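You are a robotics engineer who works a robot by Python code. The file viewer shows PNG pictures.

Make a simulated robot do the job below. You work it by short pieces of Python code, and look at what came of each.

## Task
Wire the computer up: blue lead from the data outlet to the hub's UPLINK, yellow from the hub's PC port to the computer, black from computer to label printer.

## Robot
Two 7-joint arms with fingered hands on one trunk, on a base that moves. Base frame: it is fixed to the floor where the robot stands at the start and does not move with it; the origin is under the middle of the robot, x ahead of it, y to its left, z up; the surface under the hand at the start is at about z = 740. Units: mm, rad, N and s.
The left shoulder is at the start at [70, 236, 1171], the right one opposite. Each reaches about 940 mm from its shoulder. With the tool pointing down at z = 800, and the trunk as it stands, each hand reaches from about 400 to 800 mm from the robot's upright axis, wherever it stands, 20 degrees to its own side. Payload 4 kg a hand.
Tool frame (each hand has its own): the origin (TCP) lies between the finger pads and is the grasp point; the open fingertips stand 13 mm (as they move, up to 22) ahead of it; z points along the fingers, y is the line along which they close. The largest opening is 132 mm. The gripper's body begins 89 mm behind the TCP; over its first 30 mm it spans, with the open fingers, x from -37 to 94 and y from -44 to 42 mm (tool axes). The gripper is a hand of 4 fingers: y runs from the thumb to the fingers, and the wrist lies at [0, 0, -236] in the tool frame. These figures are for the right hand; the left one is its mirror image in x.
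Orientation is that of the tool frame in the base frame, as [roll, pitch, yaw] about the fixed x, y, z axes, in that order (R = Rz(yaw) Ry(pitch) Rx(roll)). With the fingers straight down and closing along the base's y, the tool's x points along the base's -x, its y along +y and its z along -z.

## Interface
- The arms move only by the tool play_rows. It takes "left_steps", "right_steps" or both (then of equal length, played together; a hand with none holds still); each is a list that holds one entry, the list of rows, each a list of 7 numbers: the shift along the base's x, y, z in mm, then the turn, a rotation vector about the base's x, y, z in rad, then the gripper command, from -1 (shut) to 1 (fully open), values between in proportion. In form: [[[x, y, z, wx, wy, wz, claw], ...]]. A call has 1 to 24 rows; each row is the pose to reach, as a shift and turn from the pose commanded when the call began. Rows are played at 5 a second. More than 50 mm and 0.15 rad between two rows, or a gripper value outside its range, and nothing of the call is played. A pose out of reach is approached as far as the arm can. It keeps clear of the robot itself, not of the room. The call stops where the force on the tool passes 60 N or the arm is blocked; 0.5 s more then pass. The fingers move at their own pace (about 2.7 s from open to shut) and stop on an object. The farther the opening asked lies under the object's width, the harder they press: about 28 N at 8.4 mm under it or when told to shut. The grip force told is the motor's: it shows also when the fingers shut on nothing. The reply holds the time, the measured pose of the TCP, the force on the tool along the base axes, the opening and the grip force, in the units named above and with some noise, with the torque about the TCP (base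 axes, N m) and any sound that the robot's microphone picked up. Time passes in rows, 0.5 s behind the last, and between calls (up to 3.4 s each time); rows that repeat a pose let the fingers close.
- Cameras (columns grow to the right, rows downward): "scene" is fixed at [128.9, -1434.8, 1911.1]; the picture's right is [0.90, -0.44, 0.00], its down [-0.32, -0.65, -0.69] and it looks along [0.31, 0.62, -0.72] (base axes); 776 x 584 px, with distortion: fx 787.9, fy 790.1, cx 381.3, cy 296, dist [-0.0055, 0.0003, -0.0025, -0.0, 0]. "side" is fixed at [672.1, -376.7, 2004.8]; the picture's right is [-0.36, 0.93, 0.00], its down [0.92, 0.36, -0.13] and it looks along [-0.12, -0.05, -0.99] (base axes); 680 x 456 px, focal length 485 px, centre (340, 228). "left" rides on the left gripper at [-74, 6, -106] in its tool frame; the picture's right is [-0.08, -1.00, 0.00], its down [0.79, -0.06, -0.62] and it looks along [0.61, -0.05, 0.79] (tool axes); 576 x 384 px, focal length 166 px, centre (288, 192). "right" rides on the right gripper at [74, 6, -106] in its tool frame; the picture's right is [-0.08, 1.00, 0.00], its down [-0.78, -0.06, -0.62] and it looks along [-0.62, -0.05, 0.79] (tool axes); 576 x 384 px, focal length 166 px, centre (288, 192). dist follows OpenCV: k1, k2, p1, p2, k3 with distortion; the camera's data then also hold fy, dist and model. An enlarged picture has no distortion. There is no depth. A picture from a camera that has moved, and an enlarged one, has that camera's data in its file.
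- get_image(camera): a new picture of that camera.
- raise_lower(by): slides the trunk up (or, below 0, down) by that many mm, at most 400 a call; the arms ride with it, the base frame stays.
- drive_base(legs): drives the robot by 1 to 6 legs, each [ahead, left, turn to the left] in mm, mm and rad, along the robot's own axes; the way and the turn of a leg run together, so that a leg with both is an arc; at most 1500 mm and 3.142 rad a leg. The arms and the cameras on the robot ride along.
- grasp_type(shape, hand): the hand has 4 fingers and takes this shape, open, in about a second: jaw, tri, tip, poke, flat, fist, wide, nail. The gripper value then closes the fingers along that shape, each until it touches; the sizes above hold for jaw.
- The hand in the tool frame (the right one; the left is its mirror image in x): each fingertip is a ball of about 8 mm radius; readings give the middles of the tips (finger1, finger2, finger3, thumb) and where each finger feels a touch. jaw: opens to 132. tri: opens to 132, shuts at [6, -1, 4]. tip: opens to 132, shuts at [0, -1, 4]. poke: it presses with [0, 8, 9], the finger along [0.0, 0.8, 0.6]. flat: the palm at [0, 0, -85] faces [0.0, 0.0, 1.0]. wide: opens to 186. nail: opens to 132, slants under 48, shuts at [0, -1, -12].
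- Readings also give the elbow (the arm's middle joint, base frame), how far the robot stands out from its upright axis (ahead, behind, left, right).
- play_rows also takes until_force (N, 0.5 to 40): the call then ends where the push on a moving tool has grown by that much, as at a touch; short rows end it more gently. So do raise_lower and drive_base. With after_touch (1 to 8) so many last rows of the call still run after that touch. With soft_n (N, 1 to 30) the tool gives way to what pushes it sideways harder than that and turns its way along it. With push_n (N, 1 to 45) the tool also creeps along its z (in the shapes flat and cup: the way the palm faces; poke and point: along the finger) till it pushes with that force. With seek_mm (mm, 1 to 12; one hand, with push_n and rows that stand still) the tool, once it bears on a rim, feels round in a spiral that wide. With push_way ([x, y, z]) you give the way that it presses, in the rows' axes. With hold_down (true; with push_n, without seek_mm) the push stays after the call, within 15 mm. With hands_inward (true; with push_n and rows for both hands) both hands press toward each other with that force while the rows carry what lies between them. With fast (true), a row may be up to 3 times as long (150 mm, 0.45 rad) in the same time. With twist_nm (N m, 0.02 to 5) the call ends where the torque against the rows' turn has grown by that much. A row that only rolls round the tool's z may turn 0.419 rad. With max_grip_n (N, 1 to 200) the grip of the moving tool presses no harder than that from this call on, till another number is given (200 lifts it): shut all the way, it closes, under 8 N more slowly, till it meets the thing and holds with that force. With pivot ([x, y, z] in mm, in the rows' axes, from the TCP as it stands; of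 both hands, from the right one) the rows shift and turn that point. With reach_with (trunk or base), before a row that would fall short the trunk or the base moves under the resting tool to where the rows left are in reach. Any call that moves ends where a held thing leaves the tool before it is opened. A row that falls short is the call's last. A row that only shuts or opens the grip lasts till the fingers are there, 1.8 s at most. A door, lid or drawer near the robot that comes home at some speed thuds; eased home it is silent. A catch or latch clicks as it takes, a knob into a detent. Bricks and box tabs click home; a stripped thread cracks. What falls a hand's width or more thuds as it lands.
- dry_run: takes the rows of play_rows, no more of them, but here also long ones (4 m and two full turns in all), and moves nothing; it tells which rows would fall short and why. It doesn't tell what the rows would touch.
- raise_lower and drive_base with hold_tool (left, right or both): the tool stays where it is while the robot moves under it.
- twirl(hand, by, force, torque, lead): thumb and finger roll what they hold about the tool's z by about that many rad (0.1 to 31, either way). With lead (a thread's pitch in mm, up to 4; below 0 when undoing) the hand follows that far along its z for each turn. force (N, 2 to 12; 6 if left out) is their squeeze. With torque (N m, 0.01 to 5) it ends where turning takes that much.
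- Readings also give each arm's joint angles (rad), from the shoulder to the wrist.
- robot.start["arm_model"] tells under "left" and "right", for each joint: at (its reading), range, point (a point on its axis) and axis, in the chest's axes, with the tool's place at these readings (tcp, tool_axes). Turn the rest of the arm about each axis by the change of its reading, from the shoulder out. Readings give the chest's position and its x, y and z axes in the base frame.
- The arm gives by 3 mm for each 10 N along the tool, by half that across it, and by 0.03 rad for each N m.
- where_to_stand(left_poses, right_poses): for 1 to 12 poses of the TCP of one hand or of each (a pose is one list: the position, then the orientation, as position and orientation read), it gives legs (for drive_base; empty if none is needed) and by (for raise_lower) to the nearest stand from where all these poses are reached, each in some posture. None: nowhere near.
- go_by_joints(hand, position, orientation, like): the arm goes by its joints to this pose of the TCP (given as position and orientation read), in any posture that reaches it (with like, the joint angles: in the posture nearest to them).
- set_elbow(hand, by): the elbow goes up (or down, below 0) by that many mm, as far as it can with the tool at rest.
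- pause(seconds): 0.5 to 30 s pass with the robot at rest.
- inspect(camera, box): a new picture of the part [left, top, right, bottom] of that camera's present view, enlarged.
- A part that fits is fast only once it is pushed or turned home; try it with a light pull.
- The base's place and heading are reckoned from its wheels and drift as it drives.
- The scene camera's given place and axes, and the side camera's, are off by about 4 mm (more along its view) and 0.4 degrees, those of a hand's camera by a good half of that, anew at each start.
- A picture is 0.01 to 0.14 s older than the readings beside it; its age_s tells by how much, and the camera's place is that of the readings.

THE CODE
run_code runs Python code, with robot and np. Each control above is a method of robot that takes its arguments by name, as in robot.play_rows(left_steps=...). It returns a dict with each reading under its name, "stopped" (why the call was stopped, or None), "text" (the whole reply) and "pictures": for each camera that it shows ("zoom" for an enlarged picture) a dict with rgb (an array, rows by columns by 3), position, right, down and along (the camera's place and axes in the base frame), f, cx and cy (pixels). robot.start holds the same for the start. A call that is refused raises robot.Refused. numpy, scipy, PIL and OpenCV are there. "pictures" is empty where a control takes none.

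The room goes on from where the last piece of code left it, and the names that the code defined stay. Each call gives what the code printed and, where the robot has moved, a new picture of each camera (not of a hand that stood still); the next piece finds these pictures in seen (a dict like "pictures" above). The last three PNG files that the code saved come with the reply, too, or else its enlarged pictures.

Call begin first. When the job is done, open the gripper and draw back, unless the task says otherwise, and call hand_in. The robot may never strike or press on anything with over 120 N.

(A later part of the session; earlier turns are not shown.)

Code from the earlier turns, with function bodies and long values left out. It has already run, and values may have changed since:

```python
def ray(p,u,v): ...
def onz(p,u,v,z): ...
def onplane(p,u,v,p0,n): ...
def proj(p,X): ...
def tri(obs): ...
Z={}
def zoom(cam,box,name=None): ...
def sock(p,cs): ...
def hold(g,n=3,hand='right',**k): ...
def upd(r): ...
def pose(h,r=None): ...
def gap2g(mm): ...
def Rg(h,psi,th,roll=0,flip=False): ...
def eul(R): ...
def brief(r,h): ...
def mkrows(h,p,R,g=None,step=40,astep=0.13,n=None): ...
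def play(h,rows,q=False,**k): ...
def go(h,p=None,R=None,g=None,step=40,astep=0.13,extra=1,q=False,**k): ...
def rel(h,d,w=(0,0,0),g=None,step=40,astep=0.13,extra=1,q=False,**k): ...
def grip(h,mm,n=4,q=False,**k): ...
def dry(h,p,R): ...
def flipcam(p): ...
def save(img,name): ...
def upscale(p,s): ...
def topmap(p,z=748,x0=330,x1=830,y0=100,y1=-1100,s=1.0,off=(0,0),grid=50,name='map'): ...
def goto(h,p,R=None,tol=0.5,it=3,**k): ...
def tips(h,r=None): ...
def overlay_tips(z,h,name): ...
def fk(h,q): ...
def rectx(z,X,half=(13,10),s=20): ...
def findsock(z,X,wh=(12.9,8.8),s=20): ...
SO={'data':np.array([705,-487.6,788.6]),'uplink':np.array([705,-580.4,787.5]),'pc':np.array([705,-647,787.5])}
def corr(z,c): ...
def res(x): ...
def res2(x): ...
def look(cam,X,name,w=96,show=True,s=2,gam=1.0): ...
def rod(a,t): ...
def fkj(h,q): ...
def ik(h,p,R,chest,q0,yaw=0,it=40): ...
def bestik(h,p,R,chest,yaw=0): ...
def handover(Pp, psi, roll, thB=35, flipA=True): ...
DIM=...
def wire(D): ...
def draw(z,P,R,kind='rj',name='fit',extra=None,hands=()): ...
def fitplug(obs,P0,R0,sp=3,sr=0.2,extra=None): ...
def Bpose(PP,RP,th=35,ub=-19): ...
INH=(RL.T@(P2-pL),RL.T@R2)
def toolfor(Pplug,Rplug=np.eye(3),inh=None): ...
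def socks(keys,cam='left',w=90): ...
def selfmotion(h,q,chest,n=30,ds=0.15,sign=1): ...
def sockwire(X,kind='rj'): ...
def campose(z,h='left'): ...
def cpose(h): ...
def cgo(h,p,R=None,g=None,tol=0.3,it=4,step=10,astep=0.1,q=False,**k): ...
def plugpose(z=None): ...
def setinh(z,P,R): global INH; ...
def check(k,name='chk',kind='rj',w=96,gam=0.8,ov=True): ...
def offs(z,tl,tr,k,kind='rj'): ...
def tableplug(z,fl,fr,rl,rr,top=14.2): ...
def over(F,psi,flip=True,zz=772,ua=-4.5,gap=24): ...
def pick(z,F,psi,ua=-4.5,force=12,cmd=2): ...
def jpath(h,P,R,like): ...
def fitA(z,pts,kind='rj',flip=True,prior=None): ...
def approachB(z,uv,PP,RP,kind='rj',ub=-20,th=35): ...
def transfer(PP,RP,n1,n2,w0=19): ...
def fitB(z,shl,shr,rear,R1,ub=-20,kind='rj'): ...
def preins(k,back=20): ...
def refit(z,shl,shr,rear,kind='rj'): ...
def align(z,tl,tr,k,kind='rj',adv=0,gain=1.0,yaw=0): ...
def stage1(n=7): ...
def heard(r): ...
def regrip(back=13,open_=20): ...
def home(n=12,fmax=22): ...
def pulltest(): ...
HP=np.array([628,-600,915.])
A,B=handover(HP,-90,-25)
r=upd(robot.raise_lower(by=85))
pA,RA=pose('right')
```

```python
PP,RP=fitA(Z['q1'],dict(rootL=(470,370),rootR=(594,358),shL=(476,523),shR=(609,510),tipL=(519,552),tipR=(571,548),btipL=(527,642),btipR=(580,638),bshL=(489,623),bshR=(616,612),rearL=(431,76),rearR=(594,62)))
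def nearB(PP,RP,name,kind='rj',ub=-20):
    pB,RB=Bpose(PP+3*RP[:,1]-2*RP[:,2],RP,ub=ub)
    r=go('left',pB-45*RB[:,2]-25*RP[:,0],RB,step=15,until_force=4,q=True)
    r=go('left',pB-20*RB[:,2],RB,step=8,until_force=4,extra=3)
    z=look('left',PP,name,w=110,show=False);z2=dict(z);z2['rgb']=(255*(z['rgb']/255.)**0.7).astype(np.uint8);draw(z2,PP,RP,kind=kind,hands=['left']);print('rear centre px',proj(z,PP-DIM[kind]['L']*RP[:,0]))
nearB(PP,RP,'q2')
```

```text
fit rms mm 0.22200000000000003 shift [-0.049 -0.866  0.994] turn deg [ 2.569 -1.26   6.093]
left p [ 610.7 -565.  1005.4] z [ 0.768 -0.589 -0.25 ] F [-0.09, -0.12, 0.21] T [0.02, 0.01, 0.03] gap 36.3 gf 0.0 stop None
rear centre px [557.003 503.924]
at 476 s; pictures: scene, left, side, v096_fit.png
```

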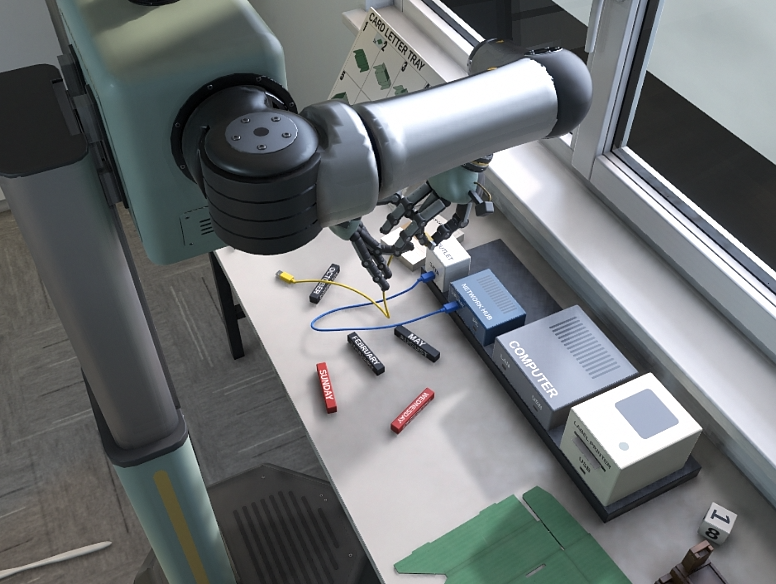

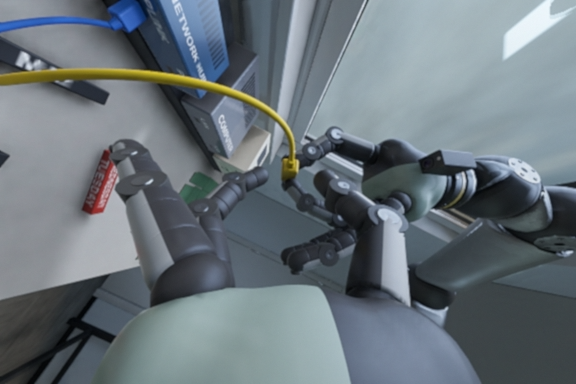

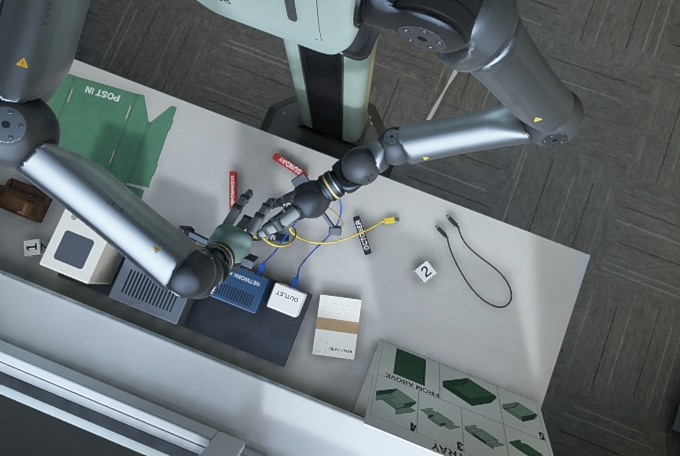

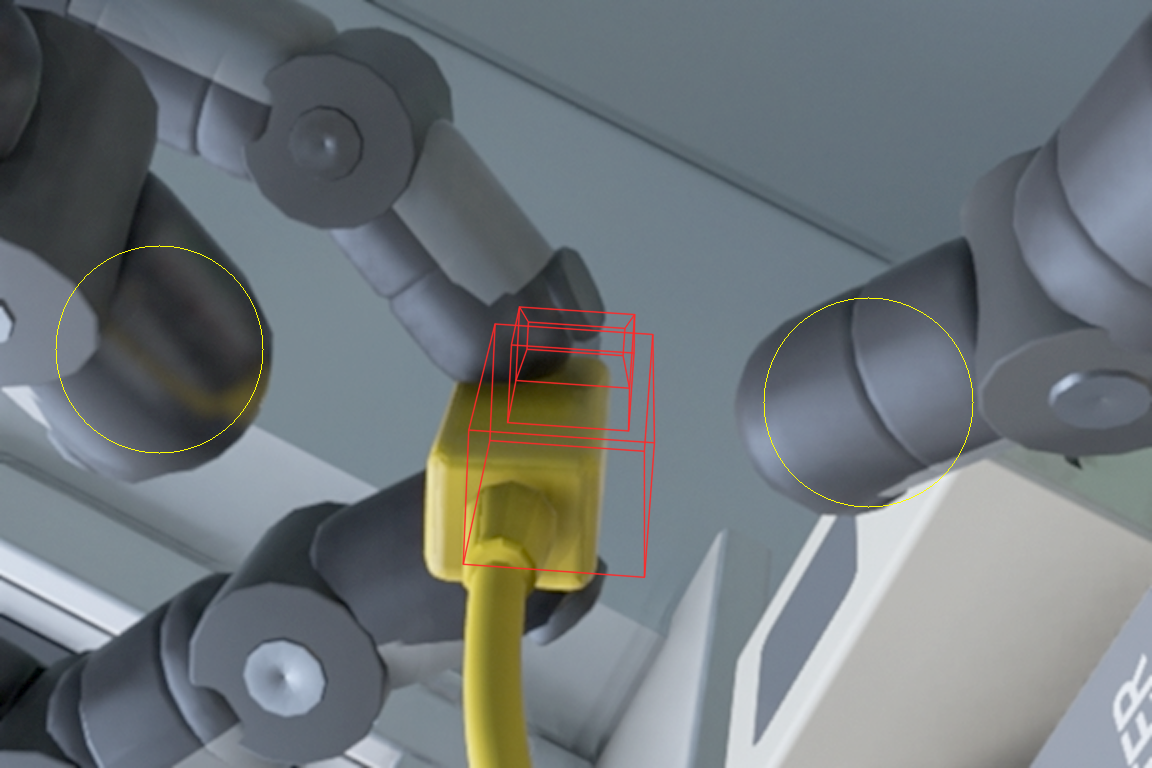

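```python
PPl=approachB(Z['q2'],(512,521),PP,RP,ub=-19.5)
z=look('left',PP,'q3',w=110,show=False);draw(z,PPl,RP,hands=['left'])
z=look('right',PP-15*RP[:,0],'q4',w=120,show=False);draw(z,PP,RP,hands=['left']);
```

```text
shift uwt [-0.     3.583 -1.8  ]
left p [ 624.8 -577.4 1002.7] z [ 0.774 -0.585 -0.243] F [-0.13, 0.05, 0.14] T [-0.02, 0.01, -0.02] gap 36.3 gf 0.0 stop None
None
at 478 s; pictures: scene, left, side, v097_fit.png, v098_fit.png
```

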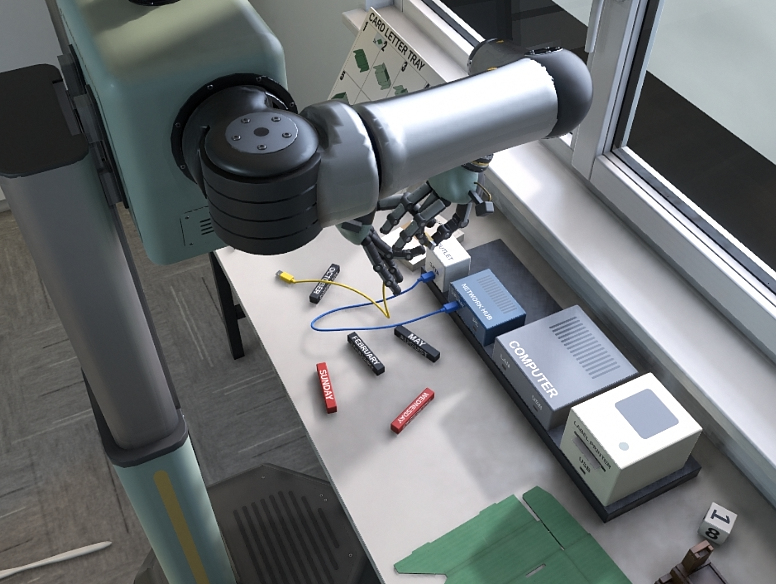

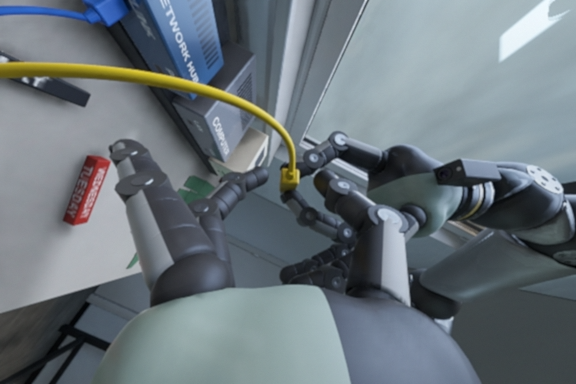

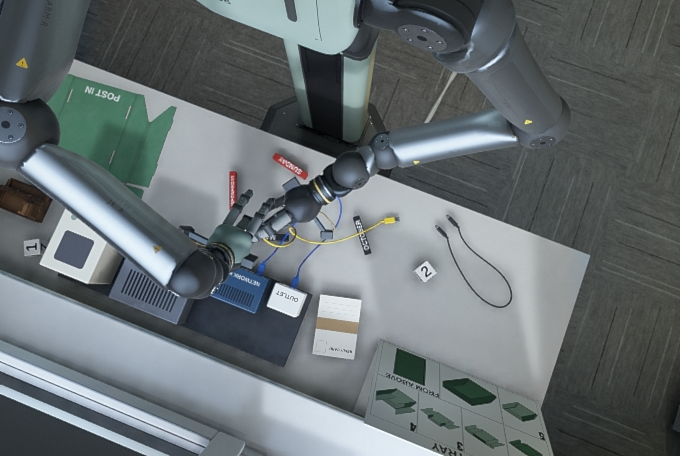

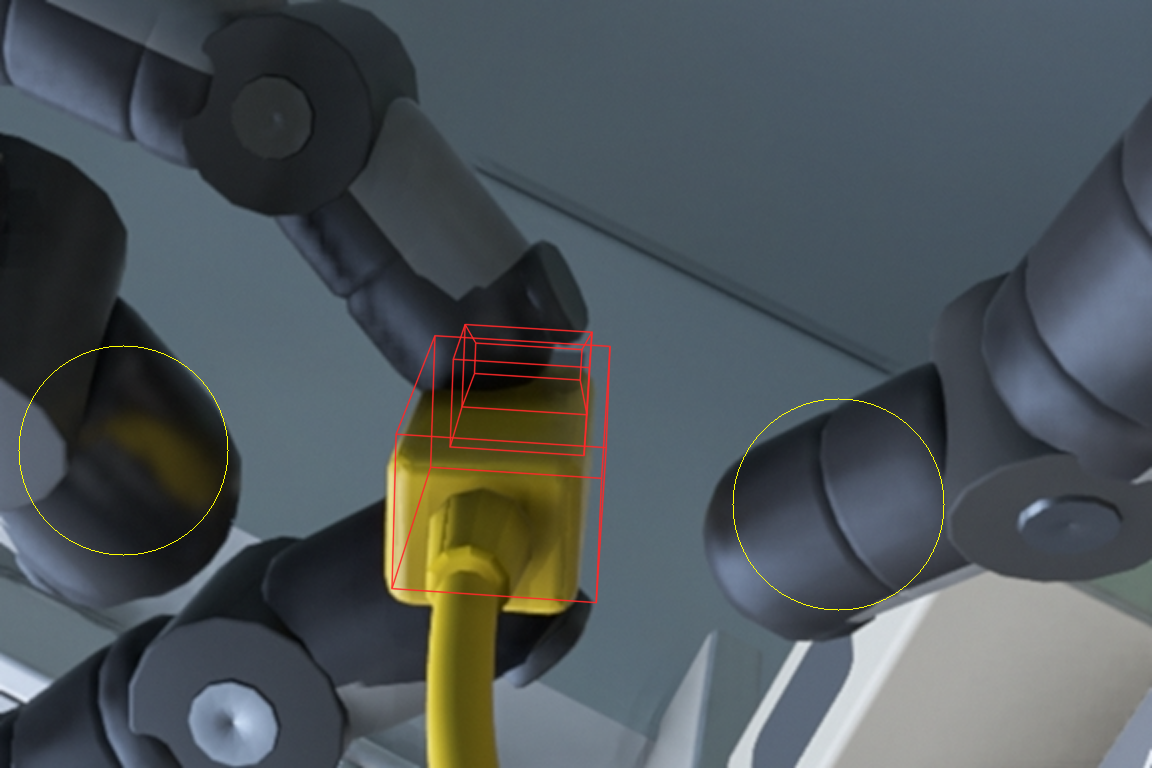

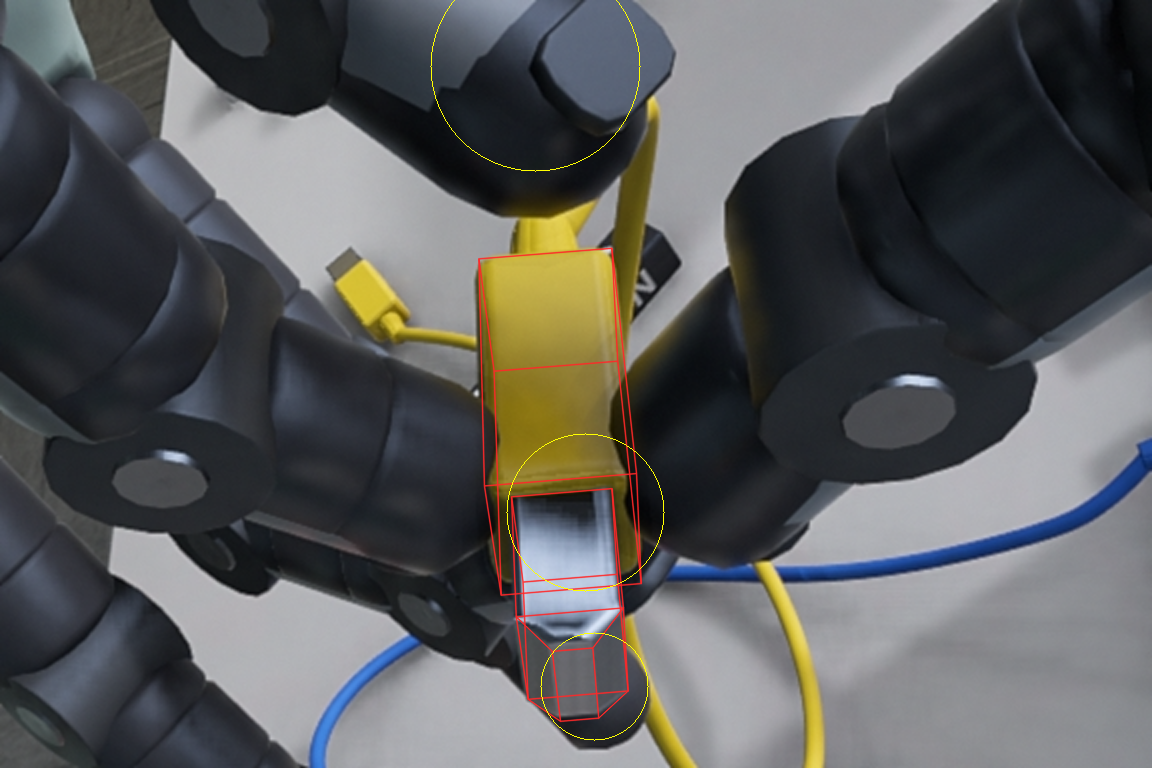

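```python
transfer(PP,RP,'r1','r2')
```

```text
left p [ 624.9 -577.7 1002.4] z [ 0.772 -0.587 -0.243] F [0.0, -0.39, -0.15] T [-0.02, -0.02, 0.0] gap 13.4 gf 8.1 stop None
[None, [0.3, 8.6, 4.8], None, [-0.4, -6.5, 1.2]] [-0.05, 0.41, 1.0]
right p [ 631.7 -595.2 1008.4] z [-0.421  0.002 -0.907] F [0.08, 0.35, 0.4] T [0.02, -0.02, -0.02] gap 25.8 gf 0.1 stop None
[None, [0.0, 7.4, 4.5], None, [0.5, -6.5, 1.8]] 12.7 None
at 488 s; pictures: scene, right, left, side, v099_r1.png, v100_r2.png
```

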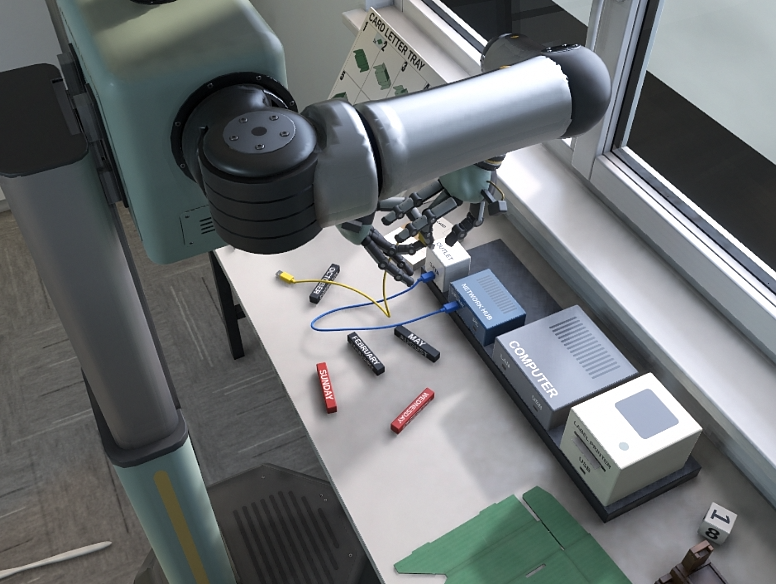

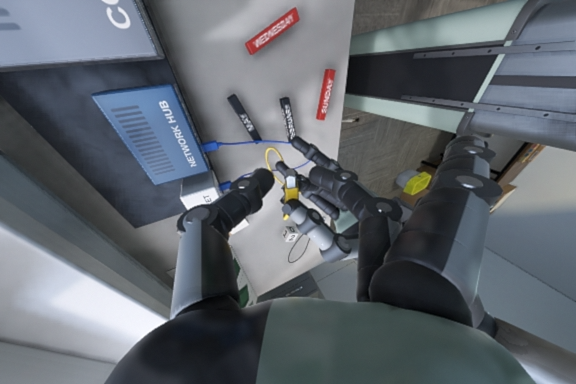

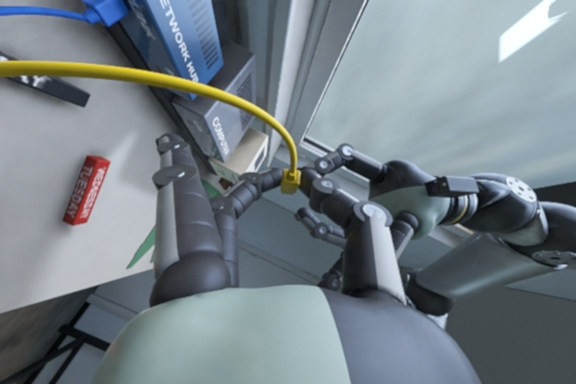

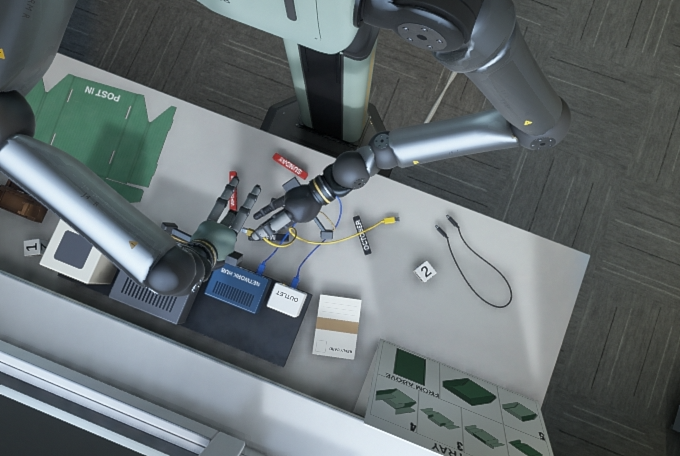

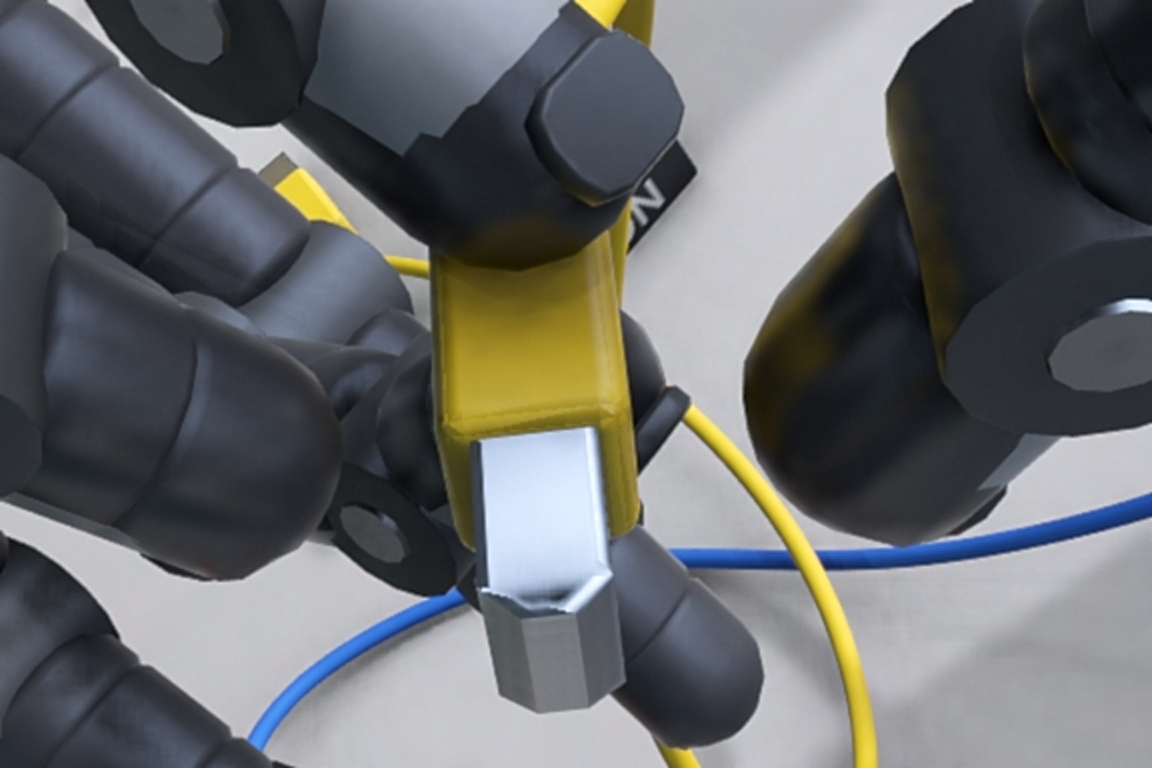

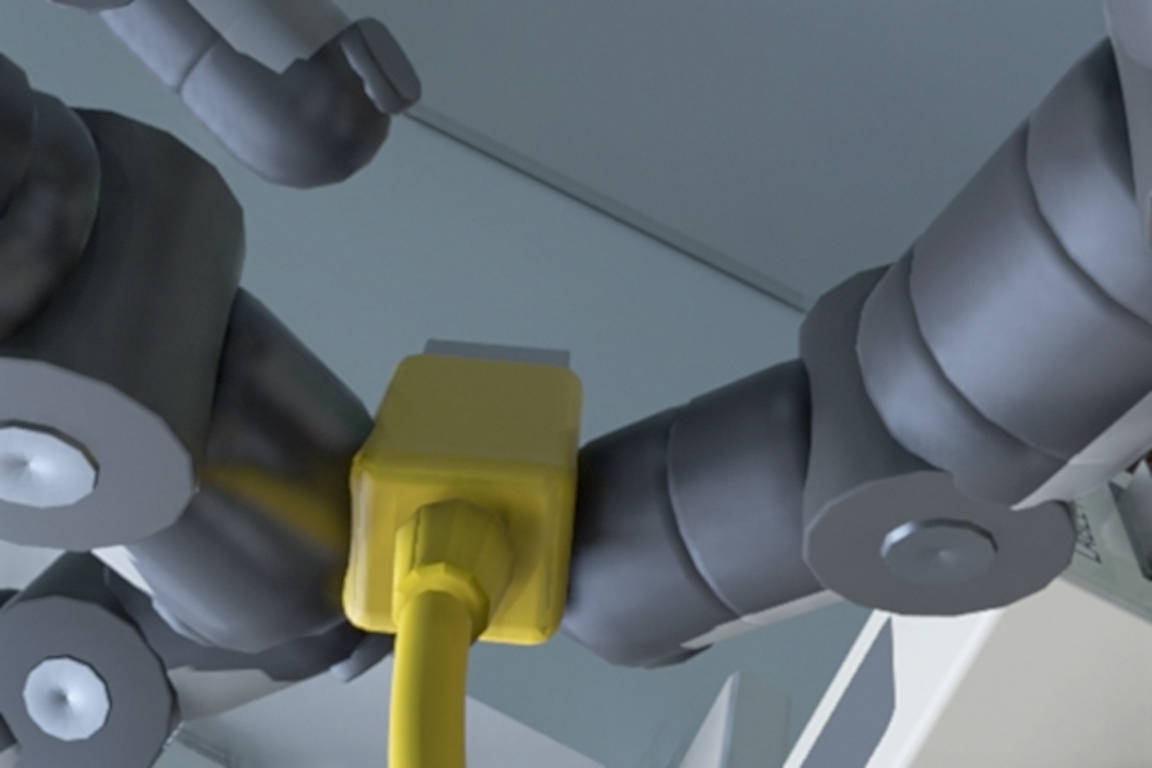

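```python
P1,R1=fitA(Z['r1'],dict(rootL=(471,442),rootR=(596,427),shL=(479,589),shR=(612,572),tipL=(522,616),tipR=(574,612),btipL=(537,713),btipR=(588,707),bshL=(499,696),bshR=(625,681)),prior=(PP,RP))
P2,R2=fitB(Z['r2'],(428,339),(570,351),(459,556),R1,ub=-18.5);print(INH)
r=rel('right',[0,-80,60],step=25,q=True)
r=go('right',[600,-980,1085],Rg('right',90,0))
p,R=toolfor([650,-632,960]);dry('left',p,R)
r=go('left',p,R,step=10,astep=0.1,extra=2);print(r['left_joint angles'],r.get('left_touch'))
r=upd(robot.raise_lower(by=-85,until_force=5));brief(r,'left')
look('side',[560,-500,780],'r3',w=240,s=1);
```

```text
fit rms mm 0.194 shift [-2.828 -0.693  0.572] turn deg [1.643 0.937 2.753]
fit rms mm 0.066 shift [0.066 0.026 0.082] turn deg [-0.017  0.394 -2.444]
INH [15.084 -0.793 14.997] 36.3
(array([15.084, -0.793, 14.997]), array([[ 0.806,  0.017,  0.592],
       [ 0.001, -1.   ,  0.027],
       [ 0.592, -0.021, -0.806]]))
right p [ 597.3 -983.  1082.5] z [-0.003 -0.002 -1.   ] F [-0.1, -0.3, 0.7] T [0.0, -0.02, 0.03] gap 25.8 gf 0.1 stop None
every row is in reach
left fingertips at the last pose, as now bent (base frame): [[610.0, -716.0, 950.0], [631.0, -644.0, 959.0], [649.0, -708.0, 975.0], [630.0, -618.0, 960.0]]
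left p [ 628.9 -630.7  961.3] z [ 0.591 -0.024 -0.806] F [0.0, 0.06, -0.09] T [-0.02, -0.02, -0.01] gap 12.6 gf 21.9 stop None
[-0.222, -0.112, -0.892, 1.962, 1.33, -0.878, -2.194] [None, [0.3, 7.7, 2.9], None, [-0.1, -6.9, 2.6]]
left p [ 629.6 -629.6  876.5] z [ 0.591 -0.023 -0.806] F [-0.4, 0.2, -0.4] T [0.01, 0.02, -0.06] gap 12.6 gf 22.2 stop None
at 503 s; pictures: scene, right, left, side, v101_r3.png
```

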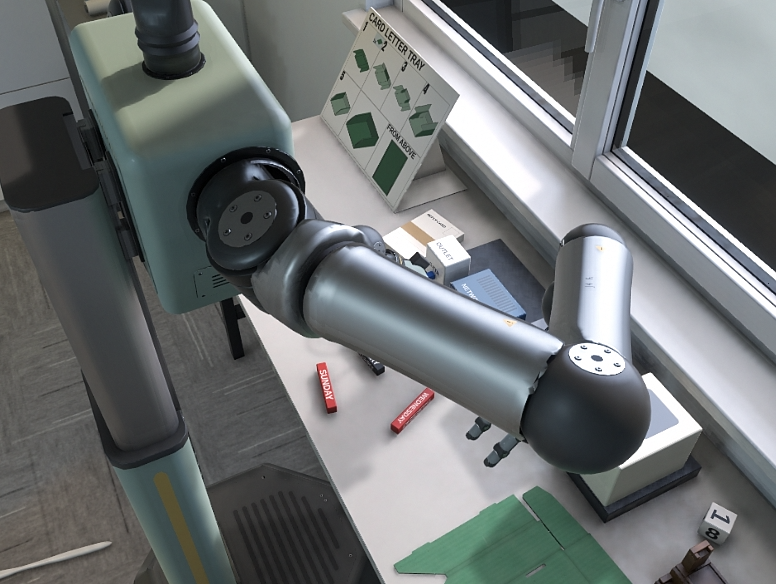

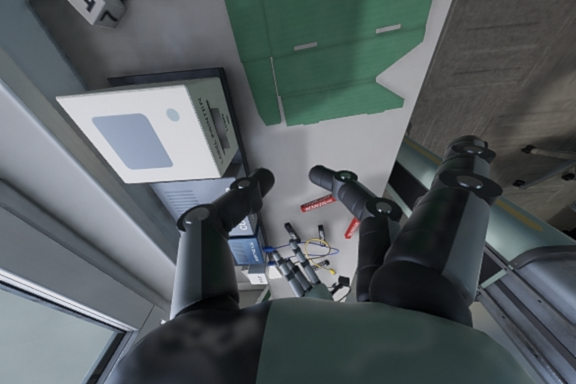

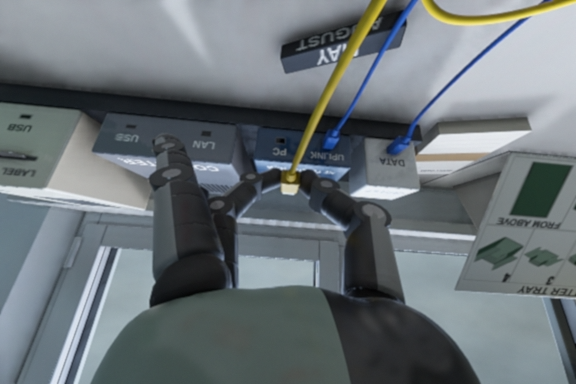

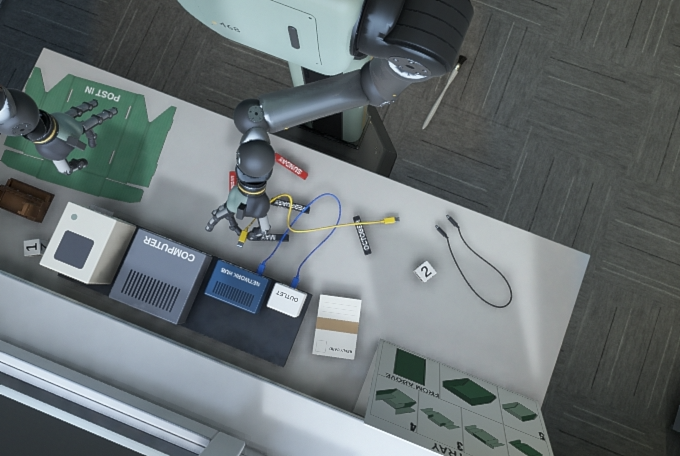

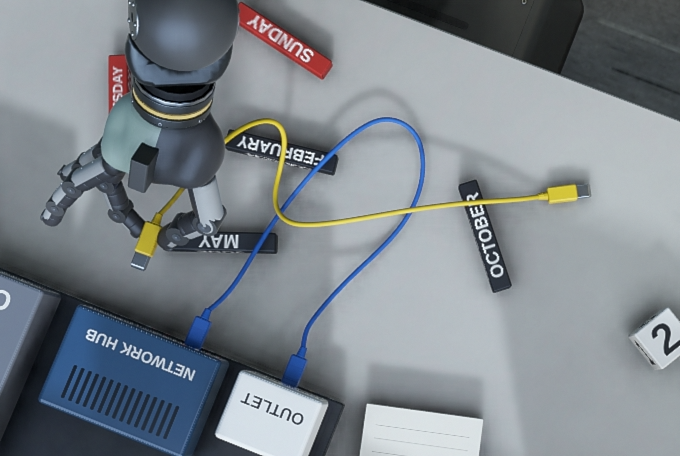

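```python
SO['lan']=np.array([711,-743,788.5])
OL=[];ims=[]
for P in ([655,-622,845],[660,-672,835]):
    p,R=toolfor(P);r=go('left',p,R,step=12,extra=3,until_force=5,q=True)
    ims.append(socks(['pc','lan']))
save(np.hstack(ims),'socks')
for k in('pc','lan'): print(tri([(o['z'],*o['uv']) for o in OL if o['k']==k]))
```

```text
pc [ 711.3   -642.707  787.903] [12.8  8.8] 0.49
lan [ 711.    -744.836  788.195] [12.91  8.89] 0.48
pc [ 711.3   -642.889  788.685] [12.79  8.69] 0.52
lan [ 711.    -744.76   788.976] [12.87  8.88] 0.46
(array([ 711.706, -642.736,  788.091]), array([0.361, 0.361]))
(array([ 711.007, -744.764,  788.577]), array([0.357, 0.357]))
at 508 s; pictures: scene, left, side, v102_socks.png
```

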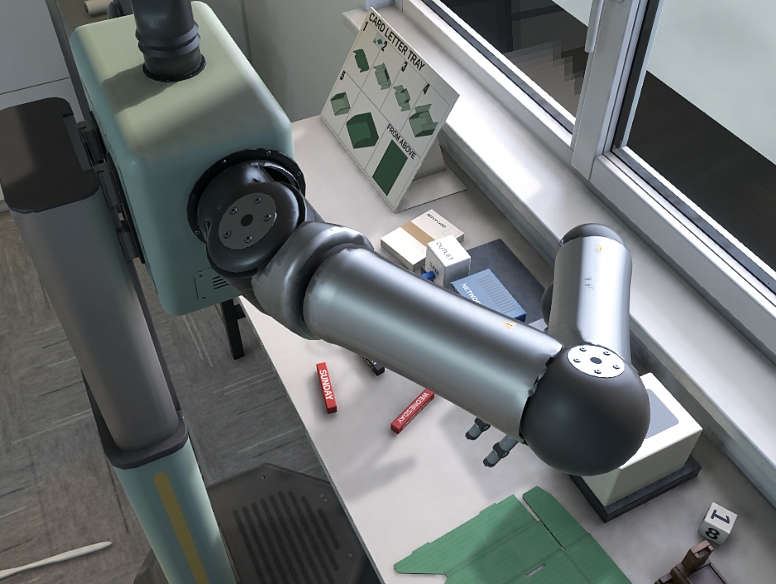

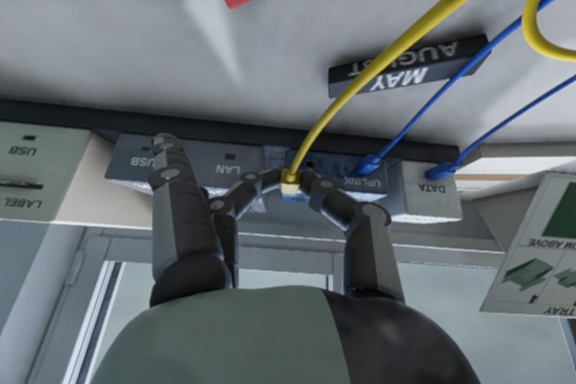

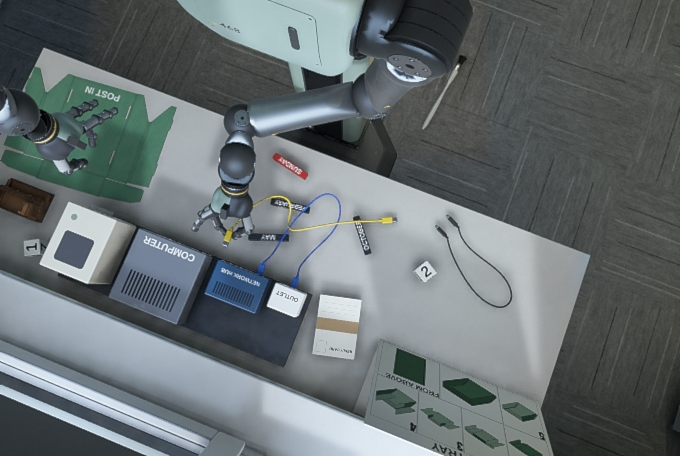

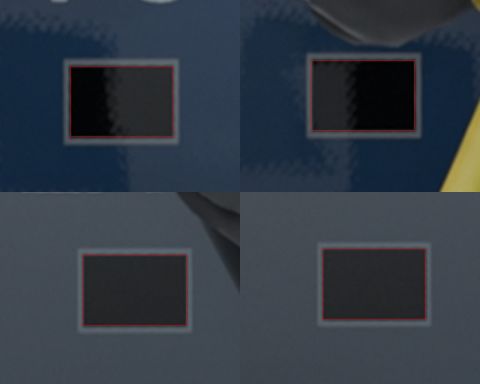

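```python
SO['pc']=np.array([711.6,-642.8,788.2]);SO['lan']=np.array([711.2,-744.8,788.4])
r=preins('pc');z=check('pc','s1',gam=0.7)
```

```text
left p [ 668.4 -641.   790.4] z [ 0.594 -0.02  -0.804] F [0.27, 0.55, -0.21] T [-0.02, 0.05, 0.01] gap 12.6 gf 22.1 stop None
red [(401, 233), (618, 252), (450, 559)] green [(458, 174), (448, 322)]
plug [ 690.571 -639.818  787.421] axes [ 0.064 -0.013 -0.327] socket [ 711.6 -642.8  788.2]
at 513 s; pictures: scene, left, side, v103_s1.png
```

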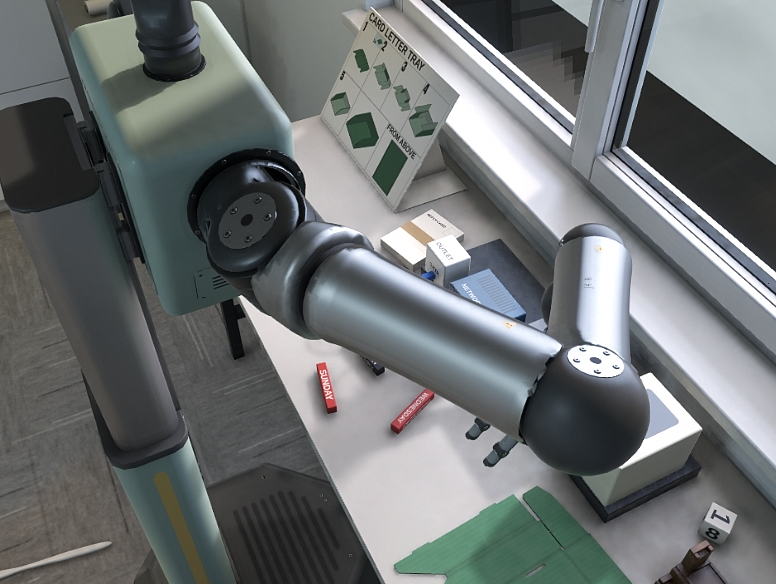

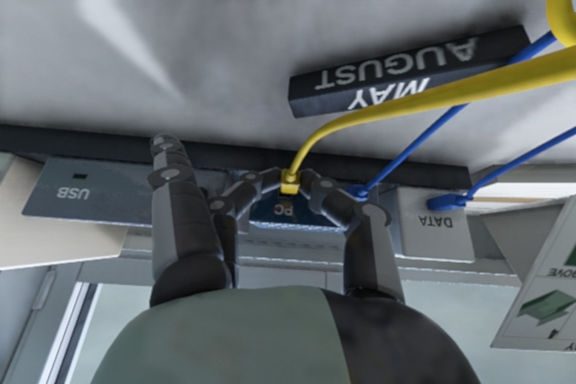

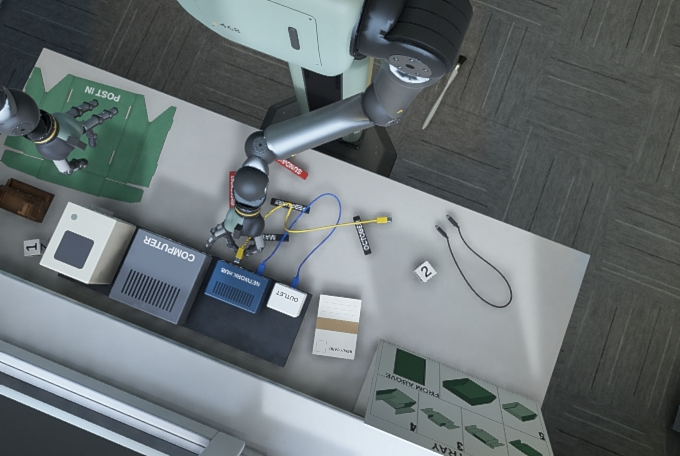

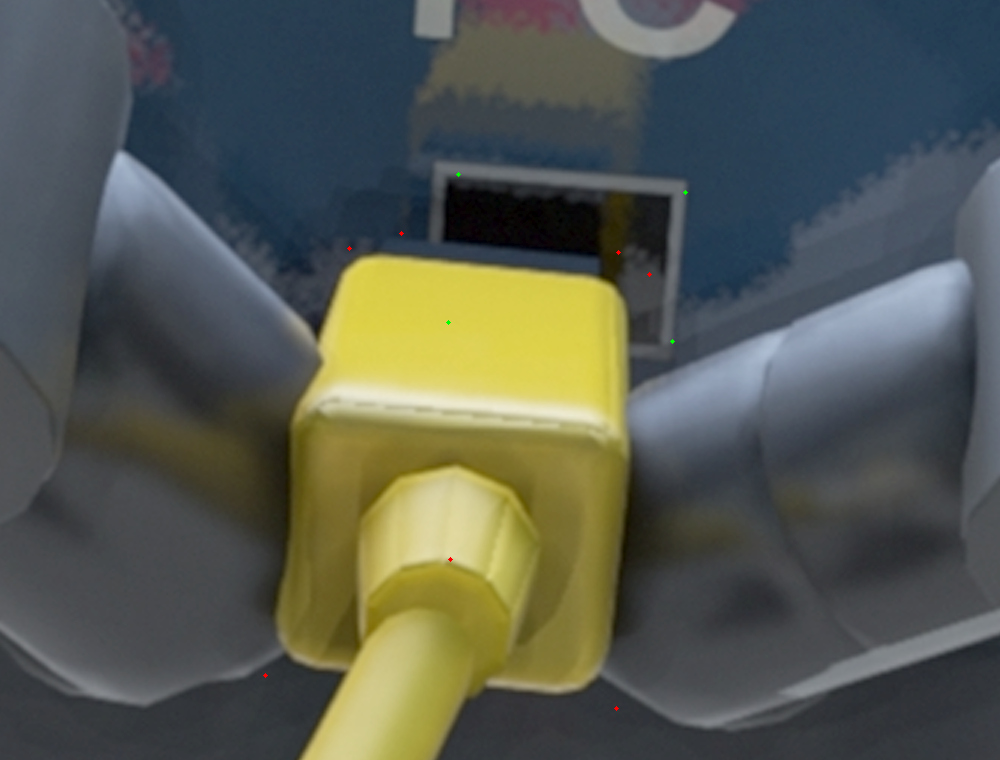

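```python
import inspect as _ins
save(Z['s1']['rgb'],'s1v')
```

```text
at 513 s; pictures: v104_s1v.png
```

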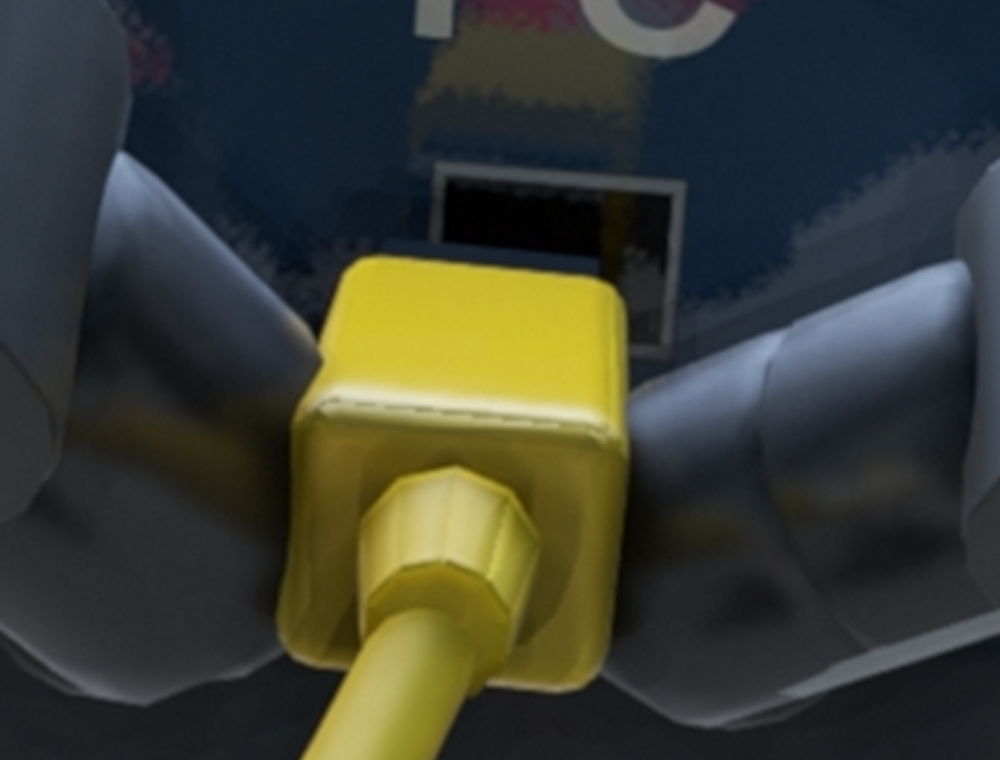

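```python
refit(Z['s1'],(386,239),(600,259),(453,538))
r=align(Z['s1'],(447,178),(671,196),'pc')
z=check('pc','s2')
```

```text
fit rms mm 0.046000000000000006 shift [ 0.016  0.601 -0.046] turn deg [0.558 2.176 1.45 ]
INH [15.079 -1.394 15.031] 38.4
socket minus tip [ 7.022 -3.174  1.064] width 12.73 roll -0.2
turn deg [-0.628 -2.16  -1.125]
left p [ 669.9 -644.5  791.1] z [ 0.621 -0.047 -0.782] F [0.19, 0.12, 0.08] T [-0.01, 0.02, -0.06] gap 12.6 gf 22.1 stop None
red [(401, 234), (618, 253), (469, 533)] green [(378, 204), (366, 353)]
plug [ 690.888 -644.202  789.173] axes [-0.394 -0.045  0.073] socket [ 711.6 -642.8  788.2]
at 514 s; pictures: scene, left, side, v105_s2.png
```

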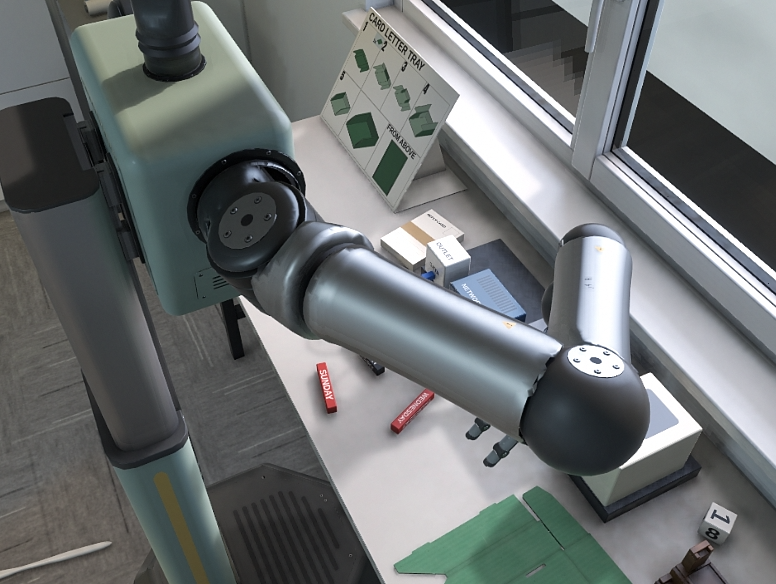

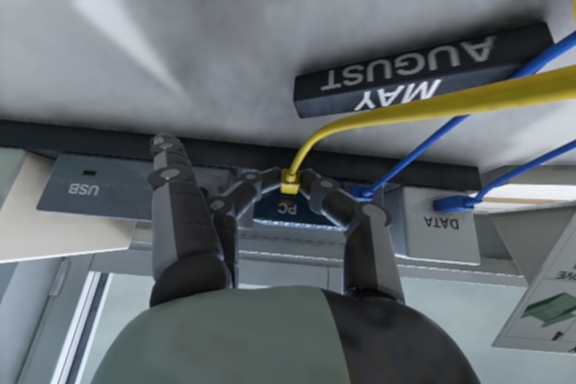

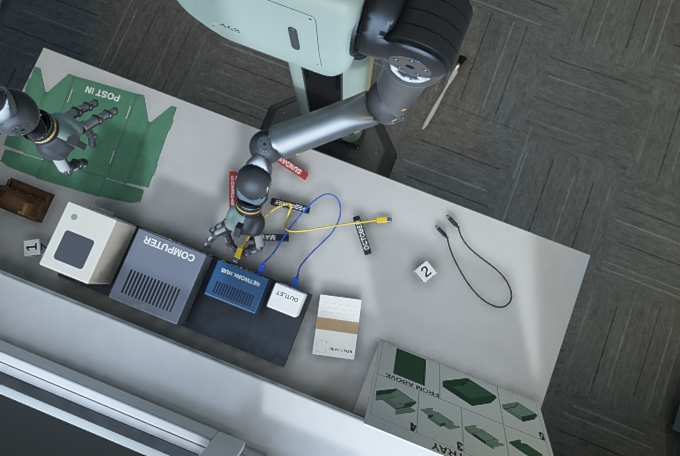

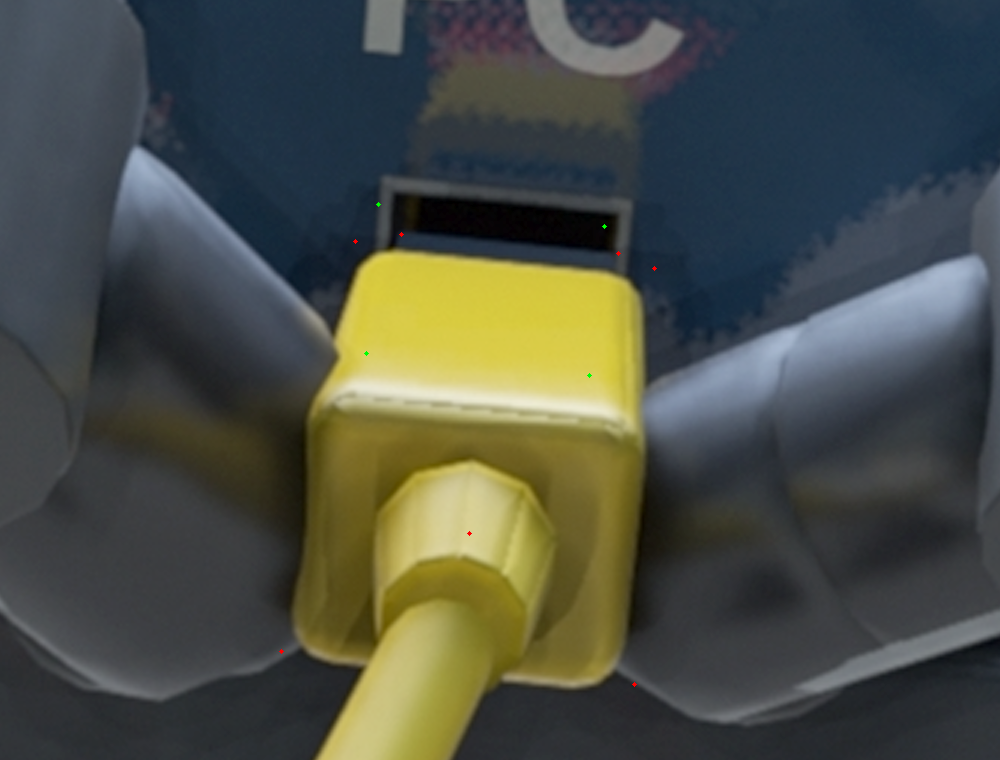

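```python
r=align(Z['s2'],(394,193),(618,214),'pc',adv=3.5,gain=0.8)
z=check('pc','s3')
```

```text
socket minus tip [ 6.712  0.581 -0.228] width 12.78 roll -0.2
turn deg [ 0.394  0.045 -0.073]
left p [ 671.3 -644.2  790.4] z [ 0.621 -0.047 -0.782] F [0.13, -0.25, -0.17] T [0.02, 0.03, 0.02] gap 12.6 gf 22.2 stop None
red [(401, 234), (618, 254), (469, 533)] green [(400, 189), (388, 342)]
plug [ 694.997 -642.756  787.31 ] axes [-0.372 -0.059  0.085] socket [ 711.6 -642.8  788.2]
at 516 s; pictures: scene, left, side, v106_s3.png
```

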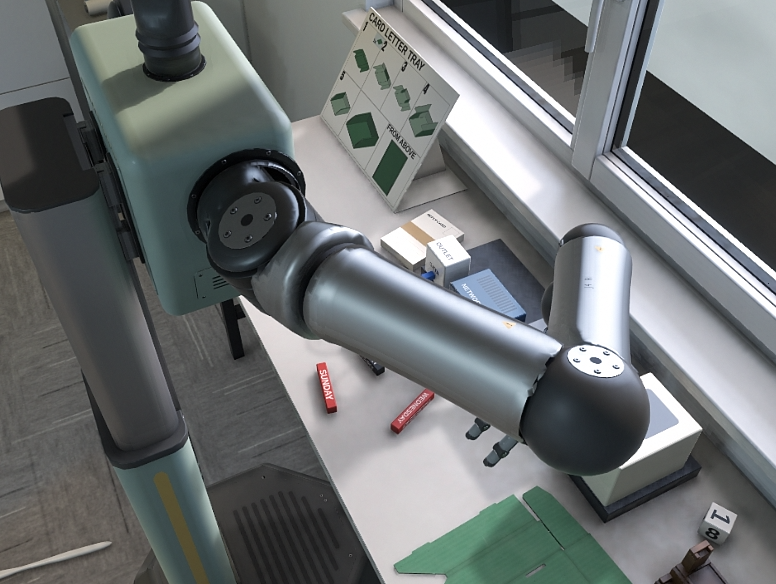

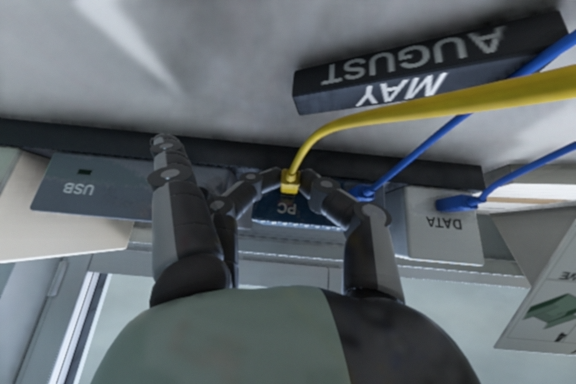

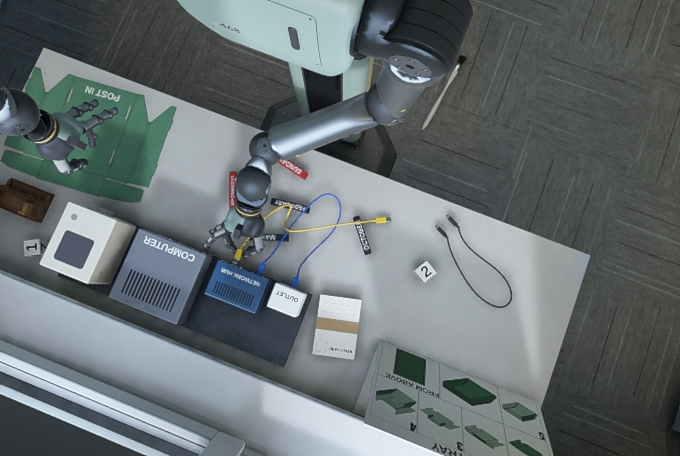

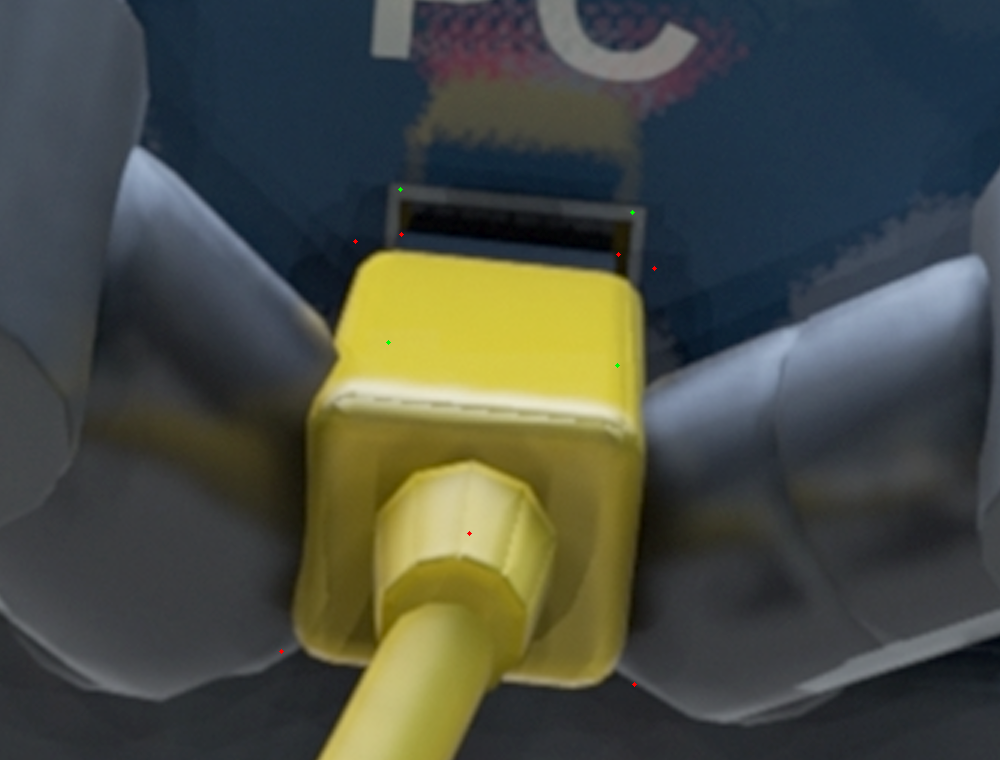

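```python
d=offs(Z['s3'],(402,200),(630,222),'pc','rj')
r=stage1()
z=check('pc','s4')
```

```text
socket minus tip [ 2.603 -0.09   0.279] width 12.69 roll -0.0
[ 672.8 -643.8  790.2] [0.07, -0.01, 0.09] [0.0, 0.0, -0.03]  []
[ 674.6 -643.   791.6] [0.12, 0.08, 0.02] [-0.02, 0.04, -0.03]  []
[ 677.5 -643.1  791.4] [-0.53, -0.29, -0.16] [0.0, -0.04, -0.04]  []
[ 677.4 -643.8  791.8] [-2.78, -0.42, -0.38] [-0.01, 0.02, 0.02]  []
[ 678.4 -644.4  790.6] [-3.19, -0.4, -0.14] [-0.01, 0.0, -0.03]  []
[ 680.8 -644.7  789.9] [-3.51, 0.1, 0.23] [0.05, 0.0, 0.0]  []
[ 681.2 -644.7  790. ] [-4.38, 0.08, 0.21] [-0.01, 0.0, 0.02]  []
red [(401, 234), (618, 254), (469, 533)] green [(381, 213), (368, 373)]
plug [ 703.332 -643.22   786.886] axes [-0.293  0.031  0.156] socket [ 711.6 -642.8  788.2]
at 524 s; pictures: scene, left, side, v107_s4.png
```

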